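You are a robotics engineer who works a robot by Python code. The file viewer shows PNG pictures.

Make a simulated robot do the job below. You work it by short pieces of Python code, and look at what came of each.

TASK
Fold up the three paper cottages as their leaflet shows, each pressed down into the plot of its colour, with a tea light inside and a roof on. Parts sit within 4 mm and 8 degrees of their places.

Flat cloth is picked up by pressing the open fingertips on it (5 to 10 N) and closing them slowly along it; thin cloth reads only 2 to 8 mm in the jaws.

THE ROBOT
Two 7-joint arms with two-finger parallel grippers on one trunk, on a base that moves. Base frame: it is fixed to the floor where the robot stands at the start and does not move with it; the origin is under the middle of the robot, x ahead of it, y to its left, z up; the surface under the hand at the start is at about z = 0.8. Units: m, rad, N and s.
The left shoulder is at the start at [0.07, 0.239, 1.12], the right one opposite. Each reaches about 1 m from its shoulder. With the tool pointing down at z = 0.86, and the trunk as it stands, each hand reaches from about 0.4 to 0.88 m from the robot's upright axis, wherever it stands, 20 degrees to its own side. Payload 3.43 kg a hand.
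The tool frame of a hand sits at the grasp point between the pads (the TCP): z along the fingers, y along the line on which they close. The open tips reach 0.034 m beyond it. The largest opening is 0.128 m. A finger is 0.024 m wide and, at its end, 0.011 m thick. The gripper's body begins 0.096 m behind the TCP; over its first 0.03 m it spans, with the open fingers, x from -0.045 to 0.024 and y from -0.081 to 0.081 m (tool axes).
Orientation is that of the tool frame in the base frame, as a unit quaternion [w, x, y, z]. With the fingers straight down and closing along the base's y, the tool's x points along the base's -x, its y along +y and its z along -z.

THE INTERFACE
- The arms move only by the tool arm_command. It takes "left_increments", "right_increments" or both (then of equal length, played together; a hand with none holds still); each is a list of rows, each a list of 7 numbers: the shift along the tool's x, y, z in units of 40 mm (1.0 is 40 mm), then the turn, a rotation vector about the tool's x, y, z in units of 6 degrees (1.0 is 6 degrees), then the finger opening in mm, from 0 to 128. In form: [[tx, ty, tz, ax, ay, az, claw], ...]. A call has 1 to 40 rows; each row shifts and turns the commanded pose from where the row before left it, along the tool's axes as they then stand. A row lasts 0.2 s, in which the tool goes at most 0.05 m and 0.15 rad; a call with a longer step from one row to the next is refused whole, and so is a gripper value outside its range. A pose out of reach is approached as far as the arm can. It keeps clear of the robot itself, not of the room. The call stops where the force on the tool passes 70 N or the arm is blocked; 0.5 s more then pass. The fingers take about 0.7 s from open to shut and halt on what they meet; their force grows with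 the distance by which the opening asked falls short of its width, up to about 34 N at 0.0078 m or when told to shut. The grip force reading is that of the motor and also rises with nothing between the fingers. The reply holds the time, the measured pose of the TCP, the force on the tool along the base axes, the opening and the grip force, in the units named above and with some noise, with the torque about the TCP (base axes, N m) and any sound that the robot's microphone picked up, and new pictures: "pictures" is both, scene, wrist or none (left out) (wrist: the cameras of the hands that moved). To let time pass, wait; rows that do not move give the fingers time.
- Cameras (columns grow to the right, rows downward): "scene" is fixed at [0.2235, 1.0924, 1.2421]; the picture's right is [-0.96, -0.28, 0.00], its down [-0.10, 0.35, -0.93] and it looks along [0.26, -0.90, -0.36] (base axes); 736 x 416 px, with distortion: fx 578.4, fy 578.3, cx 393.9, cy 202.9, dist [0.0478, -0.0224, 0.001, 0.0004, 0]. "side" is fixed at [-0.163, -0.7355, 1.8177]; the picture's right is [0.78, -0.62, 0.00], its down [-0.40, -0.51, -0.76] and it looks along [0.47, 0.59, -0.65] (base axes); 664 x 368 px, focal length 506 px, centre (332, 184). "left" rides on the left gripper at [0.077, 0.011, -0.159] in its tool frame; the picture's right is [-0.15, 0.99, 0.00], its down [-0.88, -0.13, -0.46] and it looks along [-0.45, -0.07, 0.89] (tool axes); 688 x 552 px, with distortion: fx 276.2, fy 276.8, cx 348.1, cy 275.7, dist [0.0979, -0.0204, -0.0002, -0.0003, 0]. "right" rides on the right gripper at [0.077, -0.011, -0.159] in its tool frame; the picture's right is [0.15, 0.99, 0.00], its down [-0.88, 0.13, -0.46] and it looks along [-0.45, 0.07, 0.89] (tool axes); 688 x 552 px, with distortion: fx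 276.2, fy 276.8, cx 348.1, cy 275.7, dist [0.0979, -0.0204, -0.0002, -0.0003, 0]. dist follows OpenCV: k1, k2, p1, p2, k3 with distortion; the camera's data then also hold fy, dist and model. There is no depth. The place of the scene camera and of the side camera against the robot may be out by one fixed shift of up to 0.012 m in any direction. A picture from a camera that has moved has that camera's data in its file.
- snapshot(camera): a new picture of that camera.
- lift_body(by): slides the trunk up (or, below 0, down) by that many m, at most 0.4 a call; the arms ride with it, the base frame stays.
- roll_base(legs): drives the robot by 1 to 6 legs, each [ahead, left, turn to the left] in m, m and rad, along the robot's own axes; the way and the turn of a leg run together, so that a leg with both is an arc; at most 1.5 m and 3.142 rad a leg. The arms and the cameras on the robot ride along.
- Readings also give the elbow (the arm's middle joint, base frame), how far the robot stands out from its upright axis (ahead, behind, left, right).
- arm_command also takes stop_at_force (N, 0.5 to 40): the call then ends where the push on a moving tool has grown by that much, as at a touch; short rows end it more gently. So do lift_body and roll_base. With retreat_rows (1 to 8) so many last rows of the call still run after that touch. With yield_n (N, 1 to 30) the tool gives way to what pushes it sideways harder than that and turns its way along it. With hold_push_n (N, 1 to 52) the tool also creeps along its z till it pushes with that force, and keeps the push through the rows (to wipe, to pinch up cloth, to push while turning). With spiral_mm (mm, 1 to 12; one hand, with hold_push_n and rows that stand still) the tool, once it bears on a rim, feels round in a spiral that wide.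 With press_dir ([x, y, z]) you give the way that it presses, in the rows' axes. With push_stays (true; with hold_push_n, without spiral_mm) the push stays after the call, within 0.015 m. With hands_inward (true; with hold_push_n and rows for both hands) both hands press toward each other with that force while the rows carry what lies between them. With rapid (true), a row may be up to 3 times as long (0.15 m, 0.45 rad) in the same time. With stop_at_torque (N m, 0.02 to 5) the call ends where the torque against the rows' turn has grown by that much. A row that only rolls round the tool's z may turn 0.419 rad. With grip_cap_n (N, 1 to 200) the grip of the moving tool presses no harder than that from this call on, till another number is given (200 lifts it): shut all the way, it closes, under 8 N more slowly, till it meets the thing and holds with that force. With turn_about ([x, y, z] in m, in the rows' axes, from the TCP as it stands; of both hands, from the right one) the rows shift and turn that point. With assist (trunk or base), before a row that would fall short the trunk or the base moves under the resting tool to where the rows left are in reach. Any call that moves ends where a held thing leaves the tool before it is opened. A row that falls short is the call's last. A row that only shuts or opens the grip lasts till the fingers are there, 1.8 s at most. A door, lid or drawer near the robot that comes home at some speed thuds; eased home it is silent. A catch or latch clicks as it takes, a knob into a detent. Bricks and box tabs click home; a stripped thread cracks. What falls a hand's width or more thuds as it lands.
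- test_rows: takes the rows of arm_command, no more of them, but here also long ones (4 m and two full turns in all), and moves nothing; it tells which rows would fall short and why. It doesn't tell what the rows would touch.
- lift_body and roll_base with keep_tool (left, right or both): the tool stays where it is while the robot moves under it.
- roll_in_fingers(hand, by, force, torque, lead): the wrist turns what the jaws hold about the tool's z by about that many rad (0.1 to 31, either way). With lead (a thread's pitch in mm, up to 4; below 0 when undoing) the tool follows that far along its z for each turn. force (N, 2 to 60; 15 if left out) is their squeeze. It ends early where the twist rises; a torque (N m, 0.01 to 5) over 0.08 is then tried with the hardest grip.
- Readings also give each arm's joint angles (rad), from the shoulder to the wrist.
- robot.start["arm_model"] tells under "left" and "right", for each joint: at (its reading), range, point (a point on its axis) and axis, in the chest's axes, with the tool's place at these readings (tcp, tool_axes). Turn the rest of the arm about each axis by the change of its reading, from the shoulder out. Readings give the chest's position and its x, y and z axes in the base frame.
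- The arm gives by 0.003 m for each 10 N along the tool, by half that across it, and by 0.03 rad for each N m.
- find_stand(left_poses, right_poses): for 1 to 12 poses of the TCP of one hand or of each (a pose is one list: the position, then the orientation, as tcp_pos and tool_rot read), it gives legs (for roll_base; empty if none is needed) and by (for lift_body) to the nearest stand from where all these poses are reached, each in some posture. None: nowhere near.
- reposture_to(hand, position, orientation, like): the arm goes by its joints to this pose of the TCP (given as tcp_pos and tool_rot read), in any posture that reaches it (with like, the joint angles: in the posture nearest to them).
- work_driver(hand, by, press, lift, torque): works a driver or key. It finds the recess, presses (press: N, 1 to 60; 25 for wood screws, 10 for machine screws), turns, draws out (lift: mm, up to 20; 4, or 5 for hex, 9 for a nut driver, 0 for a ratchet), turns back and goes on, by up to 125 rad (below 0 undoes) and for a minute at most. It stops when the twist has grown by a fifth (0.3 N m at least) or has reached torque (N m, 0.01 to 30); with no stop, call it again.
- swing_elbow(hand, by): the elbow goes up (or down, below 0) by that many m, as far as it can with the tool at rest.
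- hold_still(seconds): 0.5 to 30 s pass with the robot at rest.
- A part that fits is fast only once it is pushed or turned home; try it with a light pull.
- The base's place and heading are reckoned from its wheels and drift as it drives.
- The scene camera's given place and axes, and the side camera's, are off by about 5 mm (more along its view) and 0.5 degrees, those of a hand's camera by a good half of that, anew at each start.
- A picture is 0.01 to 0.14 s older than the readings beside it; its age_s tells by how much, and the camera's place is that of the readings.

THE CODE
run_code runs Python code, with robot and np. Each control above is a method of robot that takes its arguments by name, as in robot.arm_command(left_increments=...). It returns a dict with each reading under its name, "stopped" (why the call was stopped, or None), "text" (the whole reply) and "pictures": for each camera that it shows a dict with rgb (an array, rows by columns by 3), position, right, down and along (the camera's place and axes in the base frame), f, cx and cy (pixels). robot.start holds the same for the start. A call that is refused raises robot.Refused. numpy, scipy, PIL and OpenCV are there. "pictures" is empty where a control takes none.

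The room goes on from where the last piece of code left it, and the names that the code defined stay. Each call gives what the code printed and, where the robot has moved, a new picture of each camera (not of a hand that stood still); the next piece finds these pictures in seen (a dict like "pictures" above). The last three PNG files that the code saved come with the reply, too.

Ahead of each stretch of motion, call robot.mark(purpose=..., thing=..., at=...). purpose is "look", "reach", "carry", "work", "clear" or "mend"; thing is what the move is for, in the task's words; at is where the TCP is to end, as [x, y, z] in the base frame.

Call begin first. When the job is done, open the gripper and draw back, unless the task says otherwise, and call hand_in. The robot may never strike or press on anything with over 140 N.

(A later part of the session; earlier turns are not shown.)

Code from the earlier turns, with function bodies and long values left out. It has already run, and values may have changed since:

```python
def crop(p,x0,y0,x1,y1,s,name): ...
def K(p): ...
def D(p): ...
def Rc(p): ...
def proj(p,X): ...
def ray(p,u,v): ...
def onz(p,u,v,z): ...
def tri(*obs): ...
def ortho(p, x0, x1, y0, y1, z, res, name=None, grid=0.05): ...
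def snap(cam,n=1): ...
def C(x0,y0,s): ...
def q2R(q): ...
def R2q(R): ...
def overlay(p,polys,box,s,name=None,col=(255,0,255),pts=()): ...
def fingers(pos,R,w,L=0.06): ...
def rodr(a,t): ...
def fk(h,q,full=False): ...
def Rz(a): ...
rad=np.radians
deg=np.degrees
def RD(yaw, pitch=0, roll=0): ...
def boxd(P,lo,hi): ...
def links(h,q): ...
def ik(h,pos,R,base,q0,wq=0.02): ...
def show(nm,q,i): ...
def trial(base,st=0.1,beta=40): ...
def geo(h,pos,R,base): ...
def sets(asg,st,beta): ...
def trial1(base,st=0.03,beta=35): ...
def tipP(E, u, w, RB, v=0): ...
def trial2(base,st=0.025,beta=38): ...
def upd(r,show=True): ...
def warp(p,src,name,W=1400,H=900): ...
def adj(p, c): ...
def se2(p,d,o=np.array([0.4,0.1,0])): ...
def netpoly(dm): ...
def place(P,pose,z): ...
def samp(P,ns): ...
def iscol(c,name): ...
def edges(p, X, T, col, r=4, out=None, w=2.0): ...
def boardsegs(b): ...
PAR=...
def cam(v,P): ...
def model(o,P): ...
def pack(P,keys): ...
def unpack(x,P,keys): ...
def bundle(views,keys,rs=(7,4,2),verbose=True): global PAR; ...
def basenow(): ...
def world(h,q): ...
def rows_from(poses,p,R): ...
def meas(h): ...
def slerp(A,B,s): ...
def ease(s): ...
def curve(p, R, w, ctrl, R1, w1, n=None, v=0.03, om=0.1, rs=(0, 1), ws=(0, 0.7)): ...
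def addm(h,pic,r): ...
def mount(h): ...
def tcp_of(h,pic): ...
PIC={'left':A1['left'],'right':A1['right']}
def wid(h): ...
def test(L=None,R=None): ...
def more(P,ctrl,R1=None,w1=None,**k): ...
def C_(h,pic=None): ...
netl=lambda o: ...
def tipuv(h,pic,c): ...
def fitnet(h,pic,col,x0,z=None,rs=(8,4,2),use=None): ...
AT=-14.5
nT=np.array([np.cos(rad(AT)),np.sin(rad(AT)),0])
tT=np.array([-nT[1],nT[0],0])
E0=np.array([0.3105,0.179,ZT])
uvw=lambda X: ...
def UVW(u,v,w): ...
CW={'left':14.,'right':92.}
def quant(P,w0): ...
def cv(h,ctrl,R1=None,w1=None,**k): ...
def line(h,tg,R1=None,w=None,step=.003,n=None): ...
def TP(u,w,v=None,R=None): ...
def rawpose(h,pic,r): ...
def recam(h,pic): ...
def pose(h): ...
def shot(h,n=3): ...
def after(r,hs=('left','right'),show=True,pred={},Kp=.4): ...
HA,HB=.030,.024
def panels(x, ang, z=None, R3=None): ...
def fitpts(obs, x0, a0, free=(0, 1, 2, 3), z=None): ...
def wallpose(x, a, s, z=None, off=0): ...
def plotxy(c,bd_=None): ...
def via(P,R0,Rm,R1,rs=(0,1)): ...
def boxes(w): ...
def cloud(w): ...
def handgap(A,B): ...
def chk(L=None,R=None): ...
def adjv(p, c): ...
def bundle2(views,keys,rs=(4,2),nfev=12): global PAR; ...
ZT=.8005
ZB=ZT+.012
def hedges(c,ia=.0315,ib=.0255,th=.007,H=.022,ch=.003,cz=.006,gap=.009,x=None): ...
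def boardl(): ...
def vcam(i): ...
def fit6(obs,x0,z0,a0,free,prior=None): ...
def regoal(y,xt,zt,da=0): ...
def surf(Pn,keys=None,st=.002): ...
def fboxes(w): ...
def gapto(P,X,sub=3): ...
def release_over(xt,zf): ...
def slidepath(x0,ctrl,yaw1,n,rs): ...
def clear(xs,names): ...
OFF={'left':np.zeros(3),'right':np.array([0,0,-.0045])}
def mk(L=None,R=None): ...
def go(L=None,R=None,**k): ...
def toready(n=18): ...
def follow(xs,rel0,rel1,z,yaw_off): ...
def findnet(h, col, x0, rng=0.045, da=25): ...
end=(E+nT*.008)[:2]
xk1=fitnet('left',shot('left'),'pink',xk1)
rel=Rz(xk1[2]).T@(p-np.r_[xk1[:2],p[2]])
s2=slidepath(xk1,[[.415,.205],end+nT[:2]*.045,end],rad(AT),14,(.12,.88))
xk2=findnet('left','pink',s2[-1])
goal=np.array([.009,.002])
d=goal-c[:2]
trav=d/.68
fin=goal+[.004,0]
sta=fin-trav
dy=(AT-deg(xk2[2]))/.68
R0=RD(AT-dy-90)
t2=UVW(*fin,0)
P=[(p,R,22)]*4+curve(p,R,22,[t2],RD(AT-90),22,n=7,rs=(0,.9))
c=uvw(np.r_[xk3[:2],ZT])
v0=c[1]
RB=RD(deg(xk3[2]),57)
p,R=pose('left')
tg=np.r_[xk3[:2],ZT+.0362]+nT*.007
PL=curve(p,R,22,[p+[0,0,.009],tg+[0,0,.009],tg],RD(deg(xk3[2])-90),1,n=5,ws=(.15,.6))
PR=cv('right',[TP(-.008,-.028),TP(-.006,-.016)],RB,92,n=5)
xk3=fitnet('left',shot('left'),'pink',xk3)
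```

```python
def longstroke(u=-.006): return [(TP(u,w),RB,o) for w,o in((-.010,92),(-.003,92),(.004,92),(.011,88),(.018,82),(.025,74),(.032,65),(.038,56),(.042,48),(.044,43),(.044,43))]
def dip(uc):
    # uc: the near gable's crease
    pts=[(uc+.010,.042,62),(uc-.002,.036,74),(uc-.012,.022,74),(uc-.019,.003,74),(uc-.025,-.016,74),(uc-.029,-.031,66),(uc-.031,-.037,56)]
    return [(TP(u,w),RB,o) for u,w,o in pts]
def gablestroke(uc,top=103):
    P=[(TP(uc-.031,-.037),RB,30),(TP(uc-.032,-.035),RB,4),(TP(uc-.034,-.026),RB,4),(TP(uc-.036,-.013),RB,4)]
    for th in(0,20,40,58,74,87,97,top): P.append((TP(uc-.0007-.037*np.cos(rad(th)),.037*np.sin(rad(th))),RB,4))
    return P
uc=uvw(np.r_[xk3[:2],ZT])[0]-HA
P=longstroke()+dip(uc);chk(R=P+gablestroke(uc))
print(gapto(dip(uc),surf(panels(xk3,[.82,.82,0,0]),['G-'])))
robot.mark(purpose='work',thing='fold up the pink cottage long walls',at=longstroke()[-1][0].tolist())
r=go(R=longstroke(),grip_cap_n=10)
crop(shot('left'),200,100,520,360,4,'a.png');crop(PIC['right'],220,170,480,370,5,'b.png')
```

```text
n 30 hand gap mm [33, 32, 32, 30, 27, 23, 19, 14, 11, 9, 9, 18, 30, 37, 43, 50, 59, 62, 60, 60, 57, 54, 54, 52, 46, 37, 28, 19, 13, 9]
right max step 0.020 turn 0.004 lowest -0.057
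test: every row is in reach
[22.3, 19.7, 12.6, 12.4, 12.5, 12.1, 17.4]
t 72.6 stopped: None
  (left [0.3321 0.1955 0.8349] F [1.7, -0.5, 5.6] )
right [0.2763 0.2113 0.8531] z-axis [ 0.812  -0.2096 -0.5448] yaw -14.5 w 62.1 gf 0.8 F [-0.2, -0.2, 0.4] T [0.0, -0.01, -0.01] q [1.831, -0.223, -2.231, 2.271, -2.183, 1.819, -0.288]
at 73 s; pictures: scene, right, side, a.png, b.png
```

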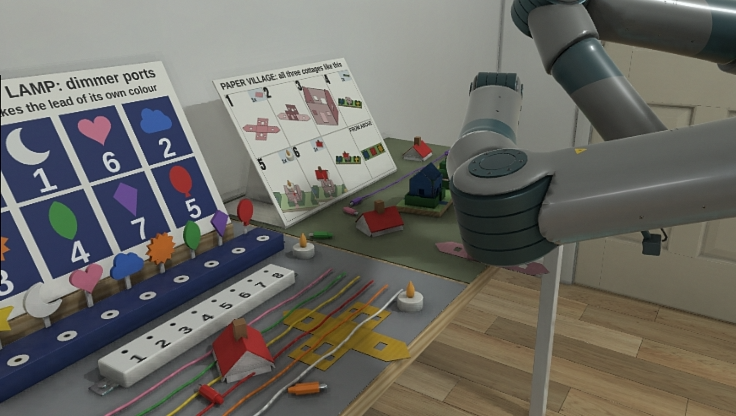

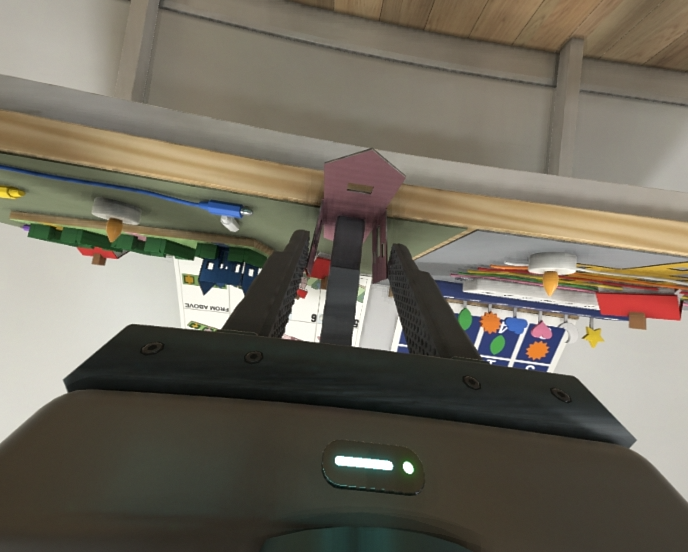

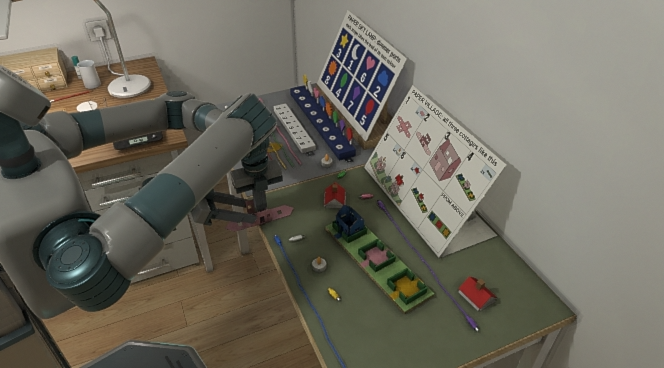

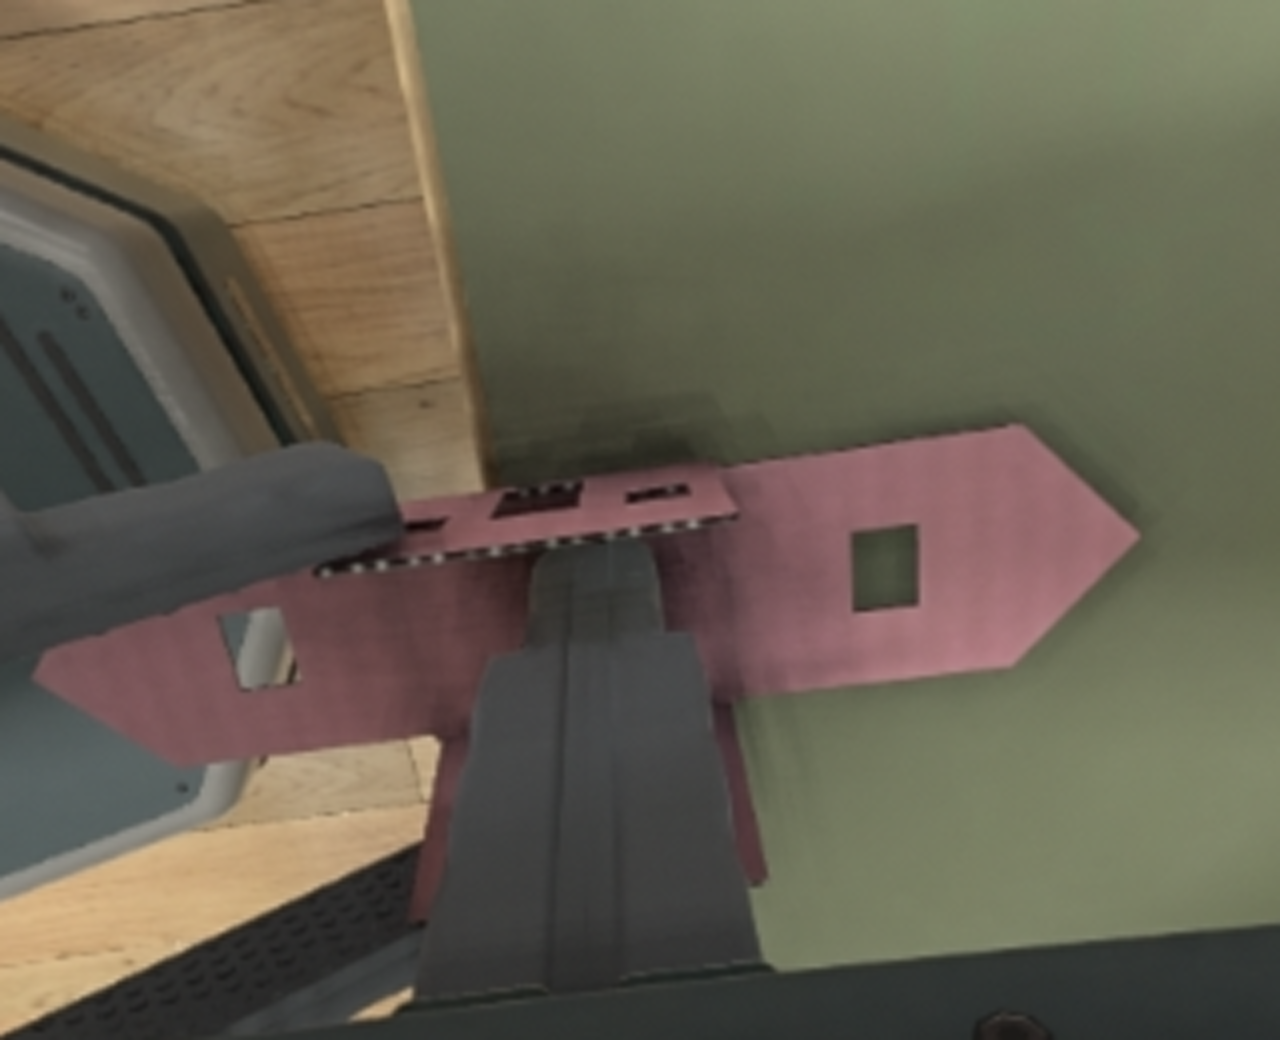

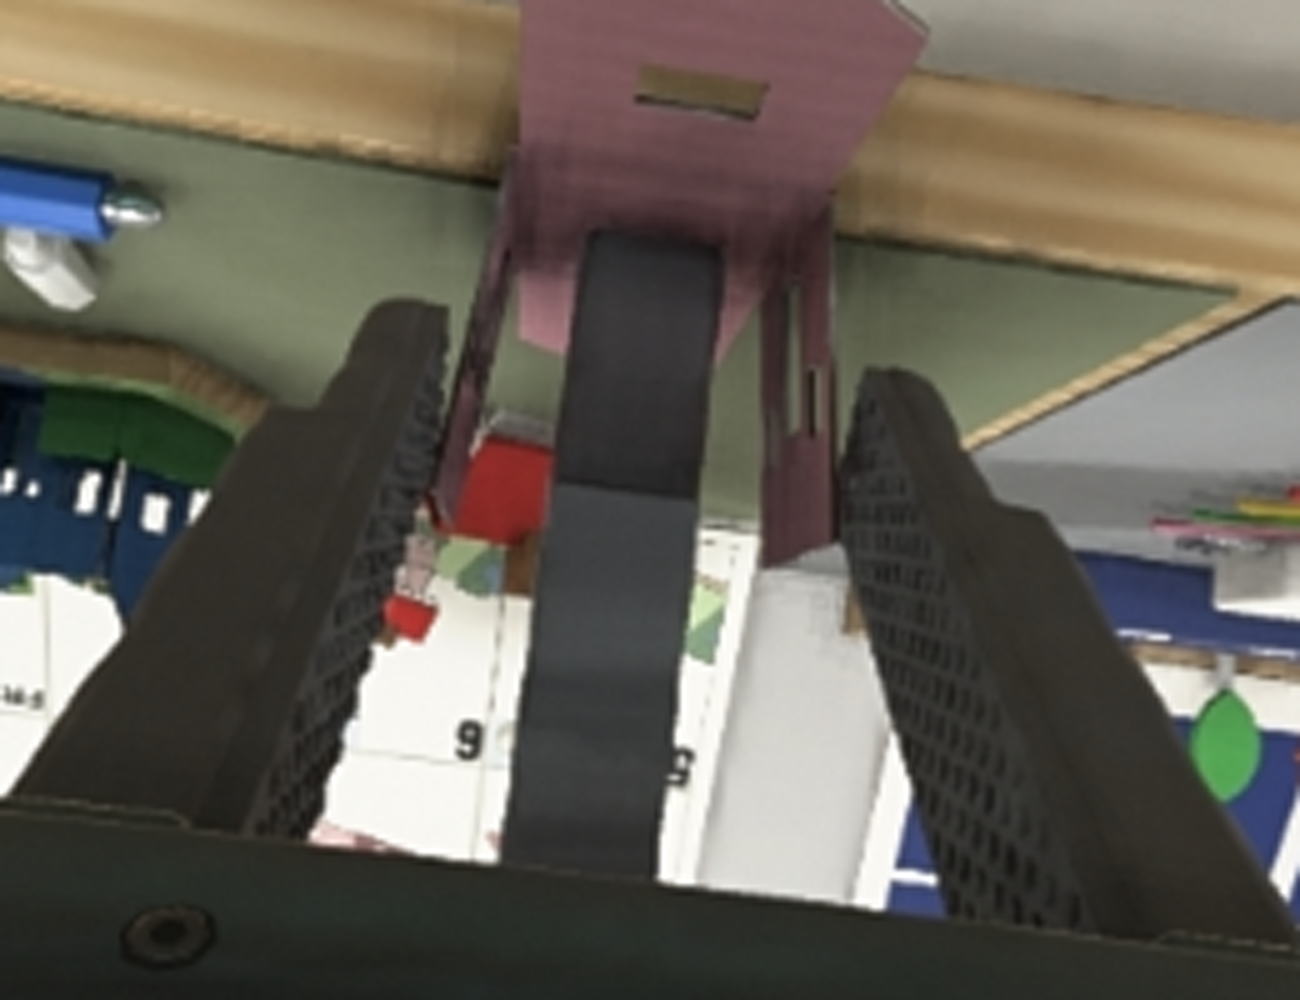

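```python
p,R=pose('right');CW['right']=62.
r=go(R=[(p,R,42)],grip_cap_n=200)
crop(shot('left'),200,100,520,360,4,'a.png')
```

```text
t 73.2 stopped: None
  (left [0.3321 0.1955 0.8349] F [1.6, 1.1, 6.7] )
right [0.2762 0.211  0.8534] z-axis [ 0.8115 -0.21   -0.5454] yaw -14.5 w 39.6 gf 0.1 F [0.8, -0.3, 0.0] T [0.0, 0.0, 0.01] q [1.831, -0.222, -2.229, 2.272, -2.182, 1.817, -0.291]
at 73 s; pictures: scene, right, side, a.png
```

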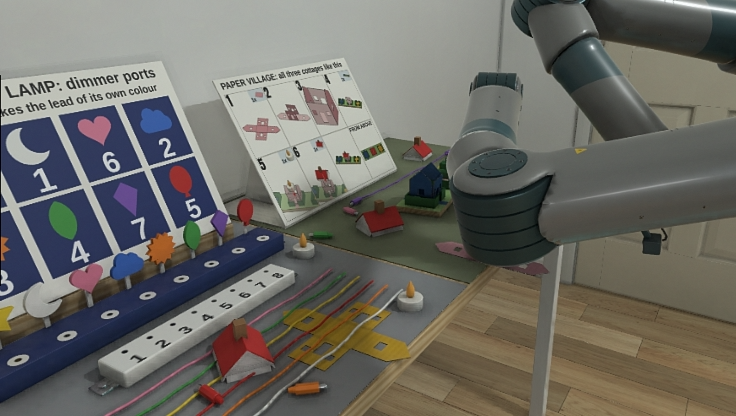

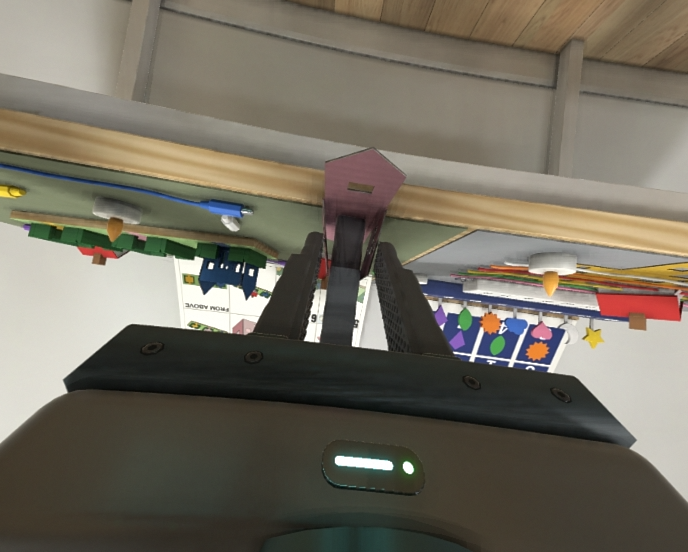

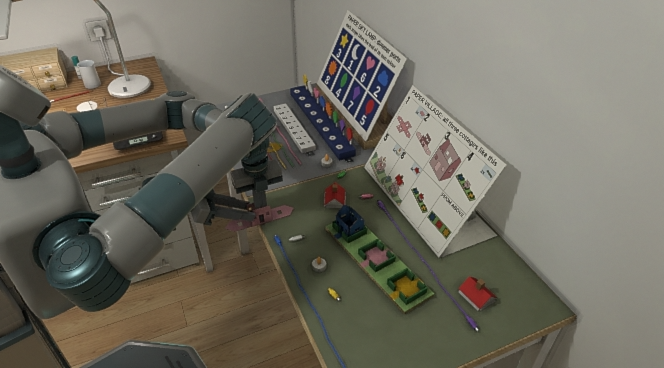

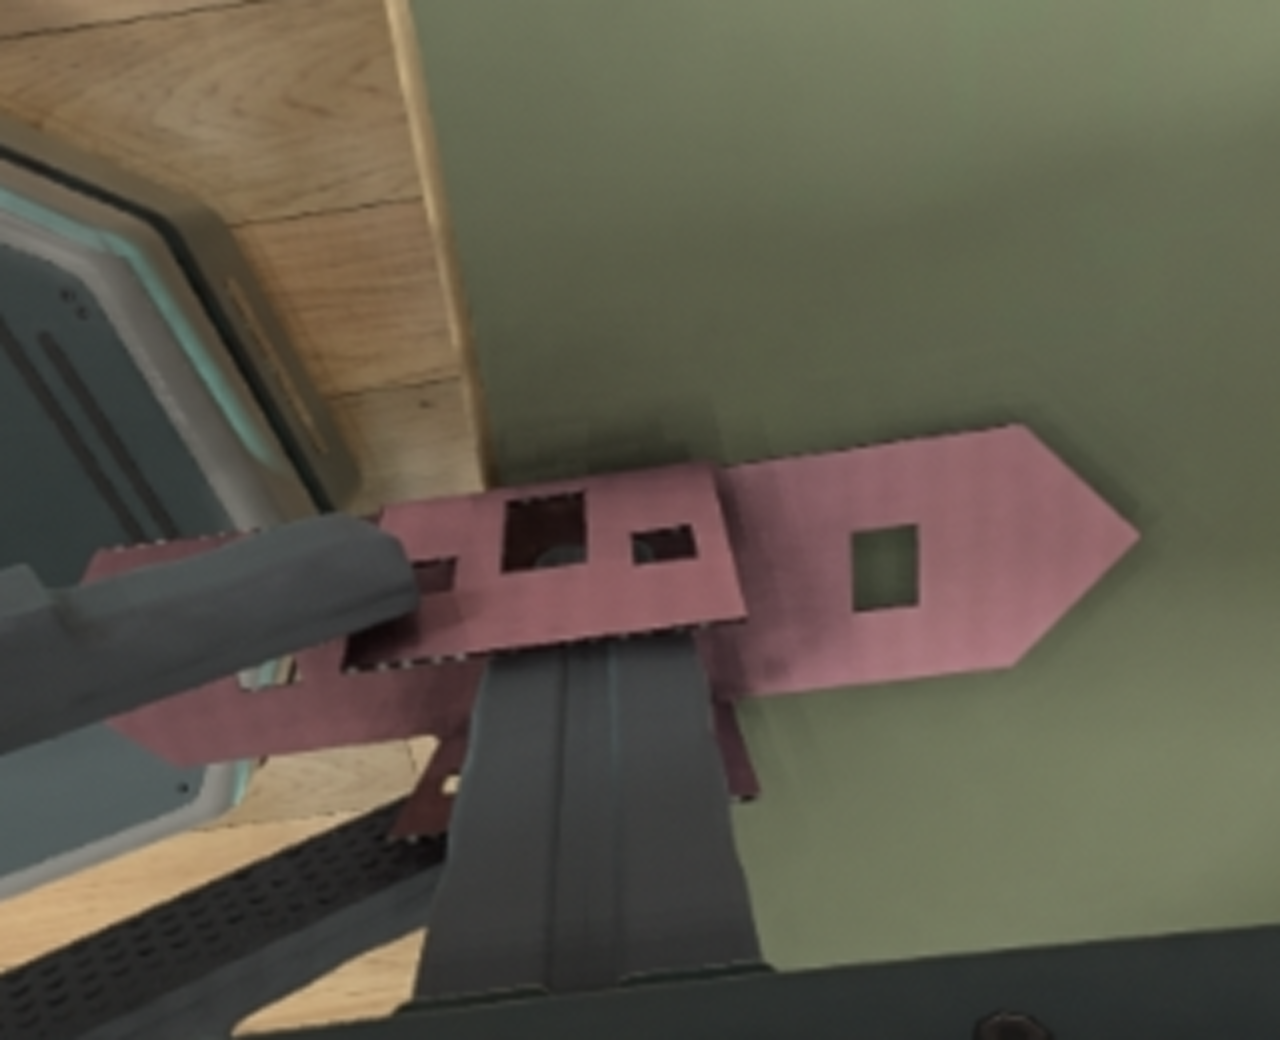

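```python
P=dip(uc)+gablestroke(uc)
robot.mark(purpose='work',thing='fold up the pink cottage gable',at=P[-1][0].tolist())
r=go(R=P)
crop(shot('left'),200,100,520,360,4,'a.png');crop(PIC['right'],220,150,480,370,5,'b.png')
```

```text
t 78.1 stopped: None
  (left [0.332  0.1955 0.8349] F [2.1, 1.4, 6.3] )
right [0.2703 0.2132 0.8451] z-axis [ 0.8129 -0.2098 -0.5433] yaw -14.4 w 3.4 gf 0.0 F [-0.8, 0.3, 0.0] T [-0.01, 0.02, 0.0] q [1.805, -0.243, -2.239, 2.265, -2.187, 1.838, -0.271]
at 78 s; pictures: scene, right, side, a.png, b.png
```

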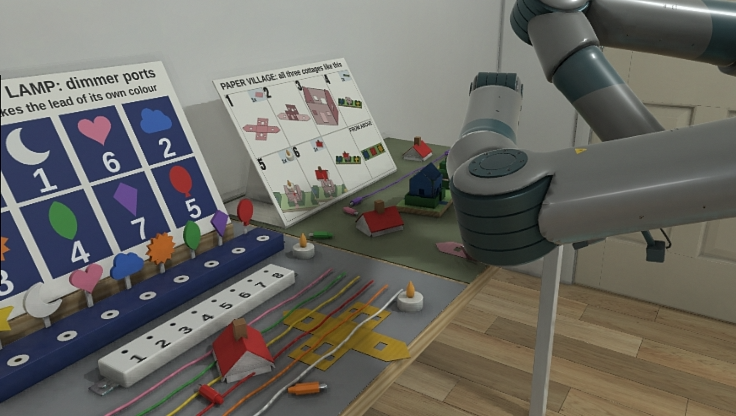

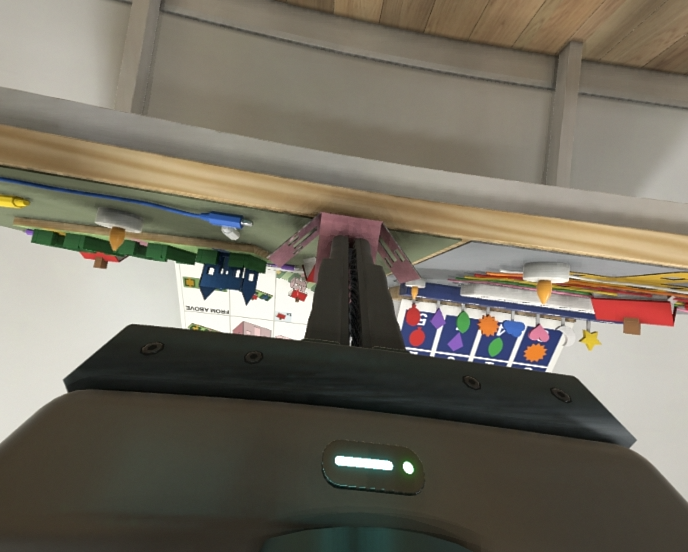

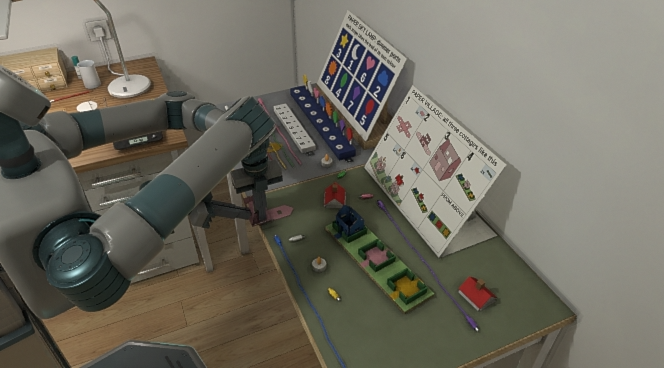

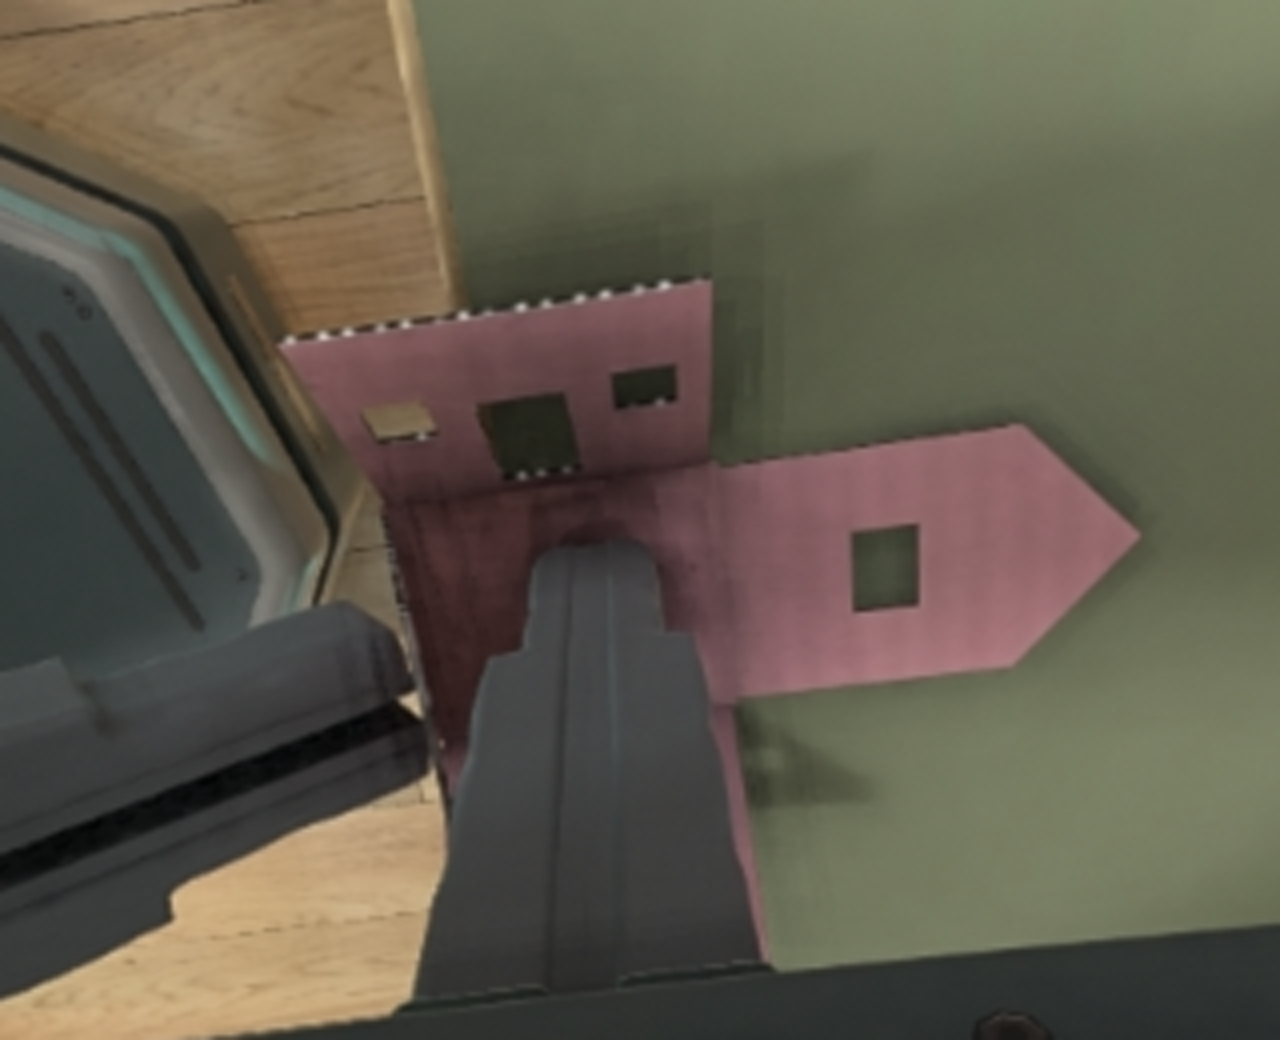

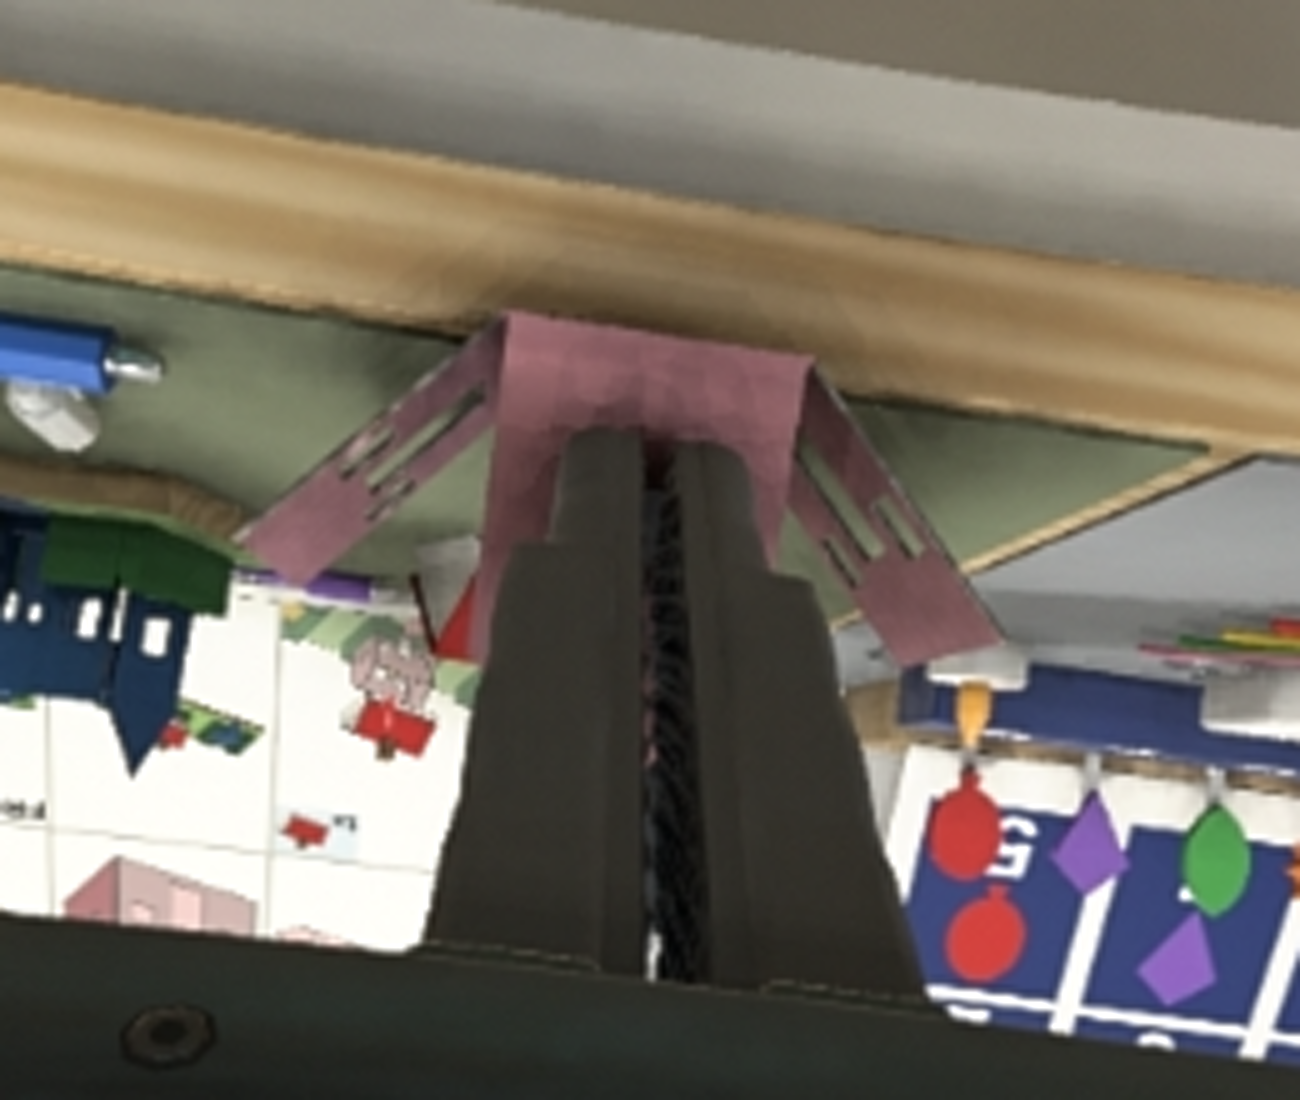

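```python
cL=C_('left');cRr=C_('right');cl=C(200,100,4);cr=C(220,150,5)
xk4,ak=fitpts([(cL,'G+',2,cl(1141,536)),(cL,'G+',3,cl(1020,424)),(cL,'G+',1,cl(1013,665)),(cL,'W+',1,cl(281,343)),(cL,'W+',2,cl(711,280)),(cL,'W+',3,cl(711,463)),(cRr,'W-',1,cr(232,540)),(cRr,'W-',2,cr(297,589)),(cRr,'W+',1,cr(1005,642)),(cRr,'W+',2,cr(903,666))],xk3,[.85,.85,0,1.75],(0,1))
def toWall(x,aw,uc):
    pp,Rp=wallpose(x,aw,.098)
    P=[(TP(uc-.012,.031),RB,4),(TP(uc-.025,.020),RB,4),(TP(uc-.031,.016,v0-.016),RB,4),(TP(uc-.030,.019,v0-.038),RB,4)]
    p=P[-1][0]
    Q=via(curve(p,RB,4,[p-tT*.04+[0,0,.01],pp-nT*.05-tT*.02+[0,0,.02],pp],Rp,16,n=13,ws=(.5,.6)),RB,RD(AT,22),Rp,(0,1))
    return P+Q
PR=toWall(xk4,ak[1],uc)
print(gapto(PR,surf(panels(xk4,[ak[0],ak[1],0,rad(50)]))))
p,R=pose('left');parkL=np.array([.45,.62,.95])
PL=[(p,R,1)]*2+curve(p,R,1,[p+[0,0,.13],p+[.03,.06,.16],parkL+[0,-.1,.02],parkL],RD(AT-90),22,n=15,ws=(.4,.6))
print(gapto(PL,surf(panels(xk4,[ak[0],ak[1],0,rad(50)]),['W+','G-'])))
chk(PL,PR)
```

```text
uvw [ 0.0104 -0.0093  0.    ] yaw -15.0 walls [ 47.5  49.2   0.  100.3] res [-0.6 -0.7  0.2 -0.2 -0.8 -0.3 -0.4 -1.2  0.4 -1.3 -0.4 -0.1 -1.2  1.3 -1.5  1.  -1.8  0.5 -1.8  0.7]
[-5.5, -3.6, 9.1, 11.2, 11.4, 13.5, 18.1, 24.4, 22.3, 16.7, 11.9, 11.4, 13.5, 15.7, 16.5, 15.4, 14.7]
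[11.3, 11.3, 12.4, 23.9, 37.7, 48.9, 67.0, 85.2, 109.6, 141.7, 178.3, 216.6, 254.4, 290.0, 321.7, 348.2, 368.1]
n 17 hand gap mm [29, 42, 48, 53, 74, 106, 135, 153, 181, 217, 258, 304, 352, 397, 436, 463, 476]
left max step 0.046 turn 0.000 lowest 0.000
right max step 0.022 turn 0.126 lowest -0.004
test: every row is in reach
at 78 s; pictures: scene, side
```

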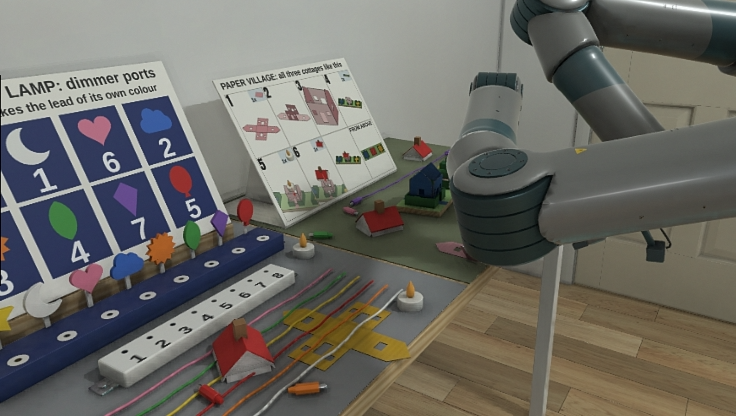

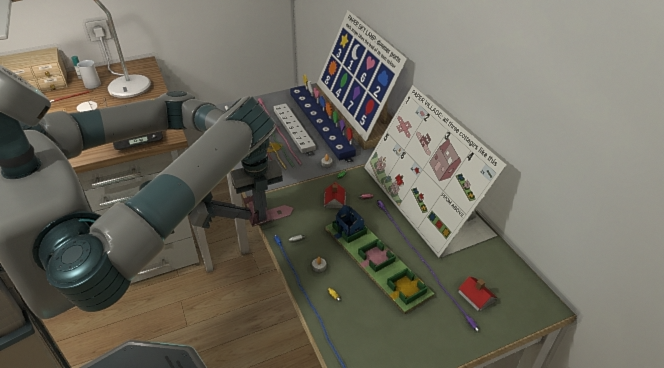

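```python
PL=[(p,R,1)]*2+PL;OFF['left']=np.array([0,0,0.])
chk(PL,PR)
robot.mark(purpose='reach',thing='pink cottage long wall',at=PR[-1][0].tolist())
r=go(PL,PR)
overlay(C_('right',shot('right')),list(panels(xk4,[ak[0],ak[1],0,rad(51)]).values())+fingers(*pose('right'),.016,.04),(220,90,500,350),4,'a.png')
crop(PIC['right'],220,90,500,350,4,'b.png')
```

```text
n 19 hand gap mm [29, 42, 48, 47, 48, 55, 77, 93, 108, 138, 175, 221, 271, 323, 371, 410, 438, 461, 476]
left max step 0.046 turn 0.000 lowest 0.000
right max step 0.022 turn 0.126 lowest -0.004
test: every row is in reach
t 83.2 stopped: None
left [0.4496 0.6203 0.9499] z-axis [-0.0016  0.0005 -1.    ] yaw -104.5 w 22.6 gf 0.1 F [-1.0, 0.2, -0.8] T [-0.03, 0.0, -0.01] q [1.585, 0.92, -1.414, 1.48, 1.562, -1.74, -1.267]
right [0.3031 0.1116 0.8749] z-axis [ 0.1694  0.6313 -0.7568] yaw -14.9 w 15.7 gf 0.0 F [0.3, -0.4, -0.7] T [-0.01, 0.01, 0.03] q [1.854, 0.838, -2.155, 2.234, -1.735, 0.45, -1.464]
at 83 s; pictures: scene, right, left, side, a.png, b.png
```

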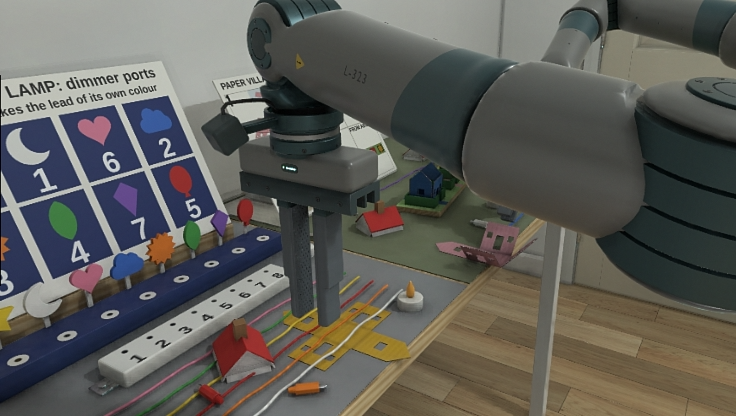

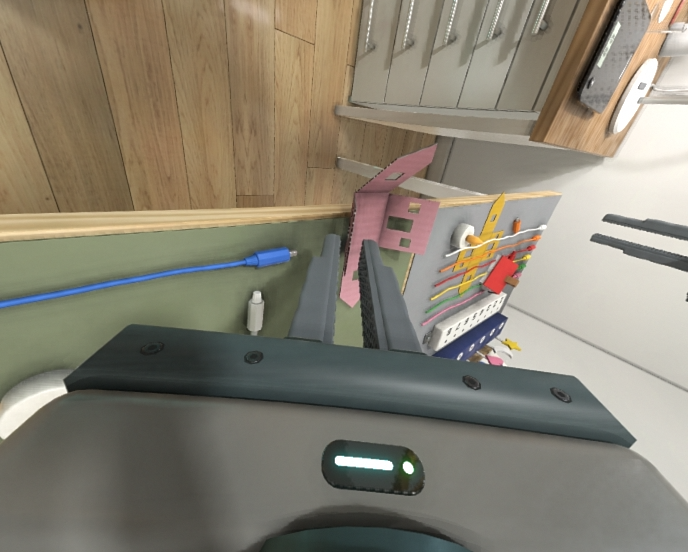

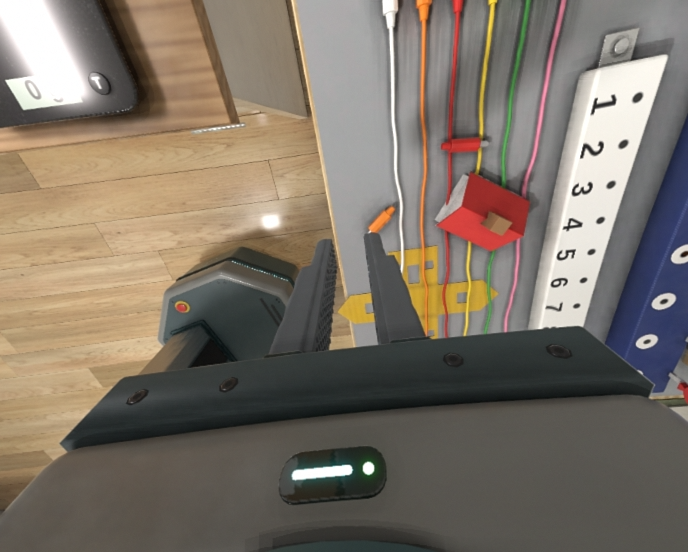

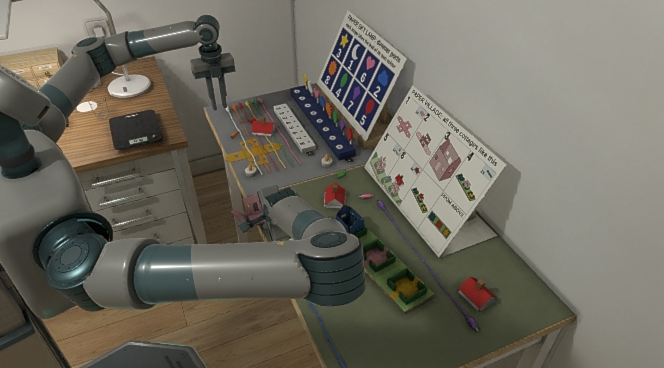

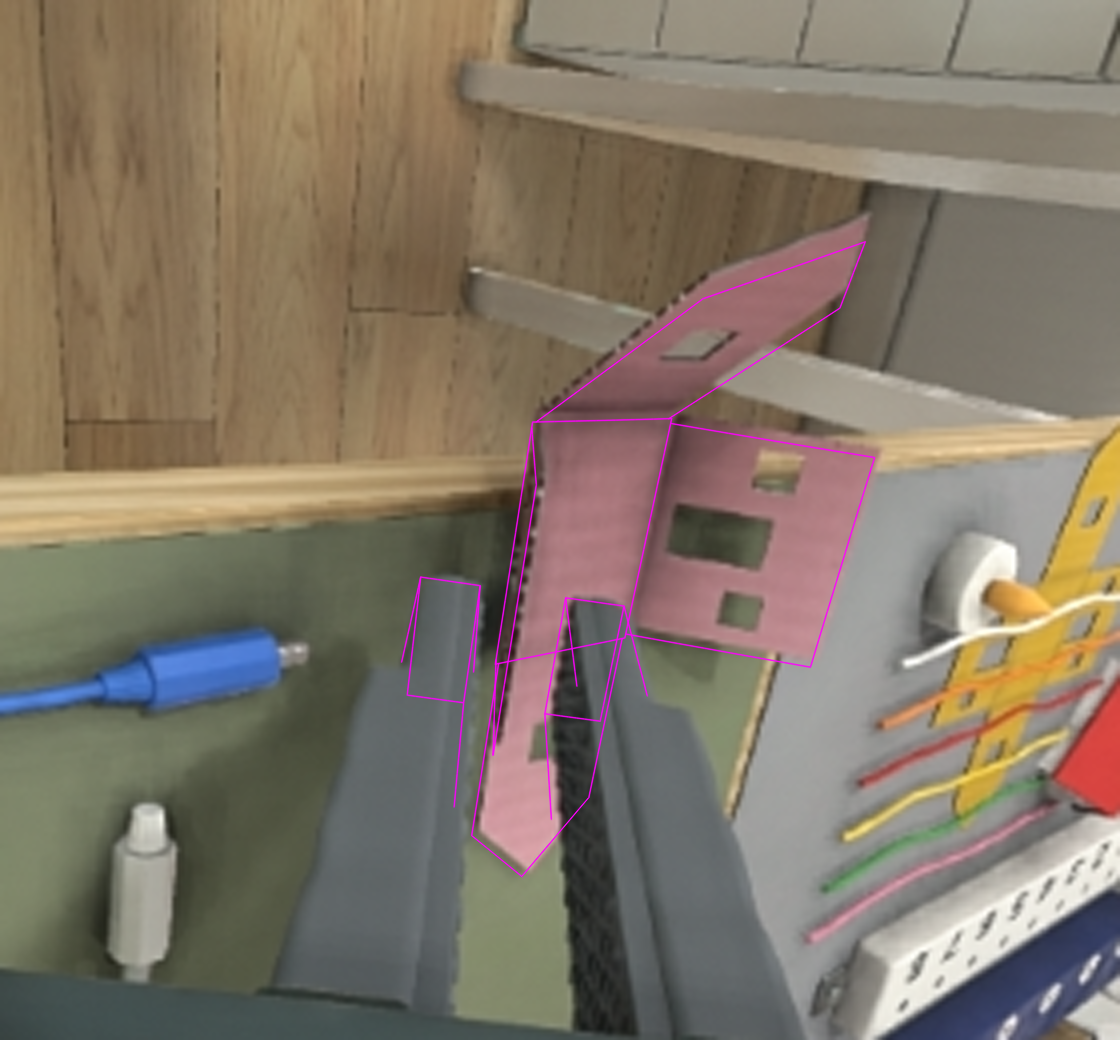

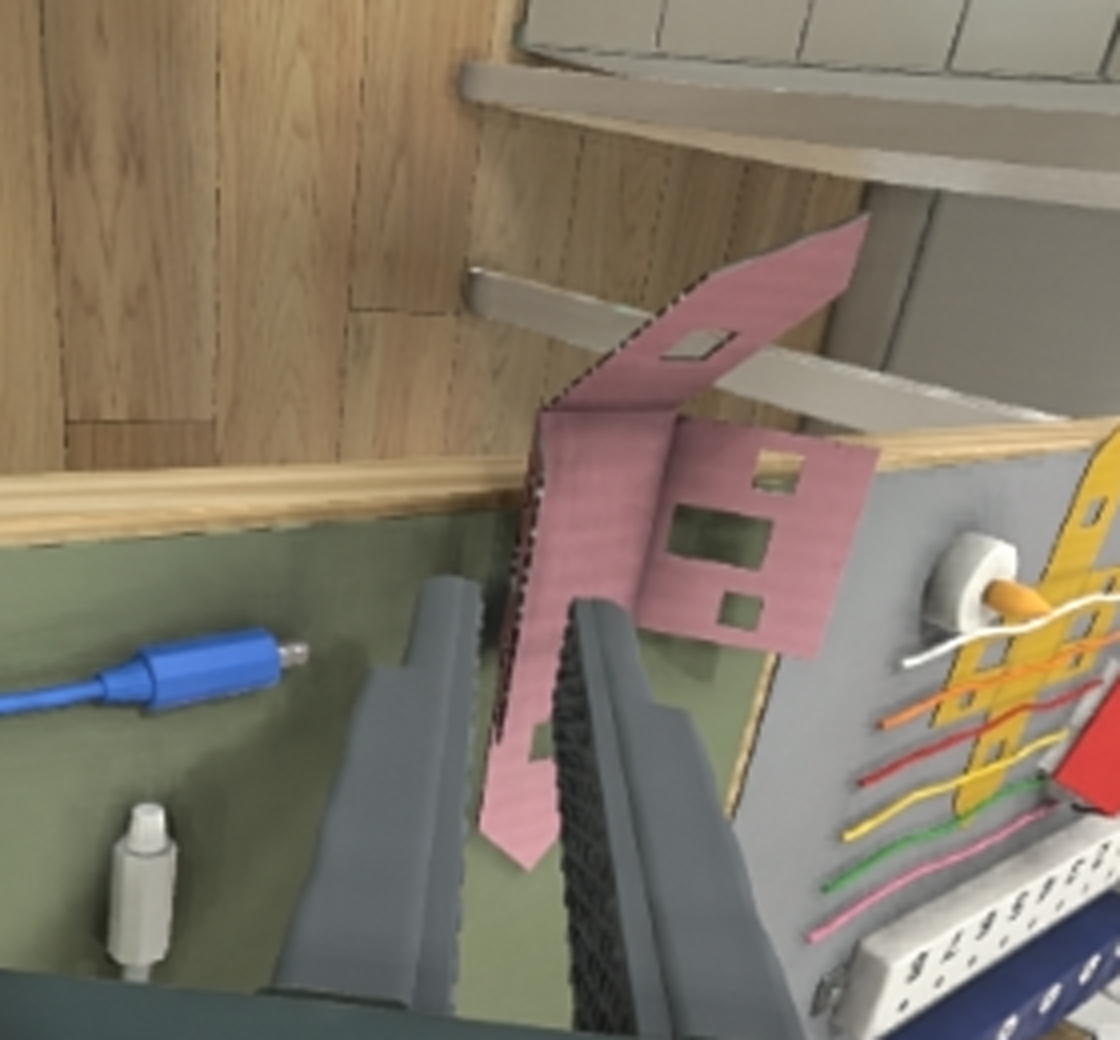

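```python
cRr=C_('right');cr=C(220,90,4)
xk5,ak=fitpts([(cRr,'G-',2,cr(870,212)),(cRr,'G-',1,cr(711,271)),(cRr,'G-',3,cr(847,285)),(cRr,'W+',1,cr(880,449)),(cRr,'W+',2,cr(819,659)),(cRr,'G+',2,cr(529,871)),(cRr,'G+',1,cr(481,829)),(cRr,'F',2,cr(539,411)),(cRr,'W-',1,cr(541,485))],xk4,[ak[0],ak[1],0,.87],(0,1,3))
def cot(c): return surf(panels(plotxy(c),[1.53]*4,ZB+.001),['W+','W-','G+','G-'],.004)
from scipy.spatial import cKDTree
def carrygap(P,Xrel,Y):
    T=cKDTree(Y);return [int(T.query(Xrel@R.T+p)[0].min()*1000) for p,R,w in P]
def carrypath(pg,Rg,xt,aw):
    ph,Rh=wallpose(xt,aw-rad(4),.063,ZB+.040)
    return curve(pg,Rg,0,[pg+[0,0,.09],(pg+ph)/2+[-.02,0,.11],ph+[0,0,.07],ph],Rh,0,n=17,rs=(.08,.85))
xt=plotxy('pink');pg,Rg=wallpose(xk5,ak[1],.063);PR=carrypath(pg,Rg,xt,ak[1])
Xrel=(surf(panels(xk5,ak),None,.004)-pg)@Rg
print(carrygap(PR,Xrel,cot('blue')));print(gapto(PR,cot('blue'),1))
P=cv('right',[pg],Rg,10,n=4,ws=(.2,1))+[(pg,Rg,0)];chk(R=P+PR)
robot.mark(purpose='reach',thing='pink cottage long wall',at=pg.tolist())
r=go(R=P)
crop(PIC['right'],180,80,520,340,4,'a.png')
```

```text
uvw [ 0.0091 -0.0063  0.    ] yaw -14.8 walls [46.3 48.   0.  47.3] res [-0.7 -0.3 -0.8  1.1 -0.8  0.3  0.4  0.1 -0.4 -0.2  0.4 -0.5  0.  -0.2  0.8  1.2  0.3 -2.1]
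[147, 144, 131, 108, 77, 47, 32, 33, 29, 32, 31, 24, 26, 32, 31, 25, 19]
[139.8, 143.1, 153.2, 162.8, 149.8, 135.2, 121.8, 111.2, 104.1, 95.9, 89.8, 82.7, 80.0, 79.9, 80.5, 80.0, 78.7]
n 22 hand gap mm [472, 467, 461, 458, 462, 461, 462, 463, 467, 476, 490, 508, 529, 551, 556, 561, 567, 573, 583, 593, 598, 599]
right max step 0.028 turn 0.141 lowest 0.006
test: every row is in reach
t 84.9 stopped: None
  (left [0.4494 0.6205 0.9498] F [0.3, 0.2, -0.5] )
right [0.3088 0.1355 0.8479] z-axis [ 0.1696  0.647  -0.7434] yaw -14.8 w 0.6 gf 33.9 F [0.5, -0.5, 0.7] T [0.01, -0.01, 0.02] q [1.752, 0.785, -2.117, 2.199, -1.871, 0.433, -1.358]
at 85 s; pictures: scene, right, side, a.png
```

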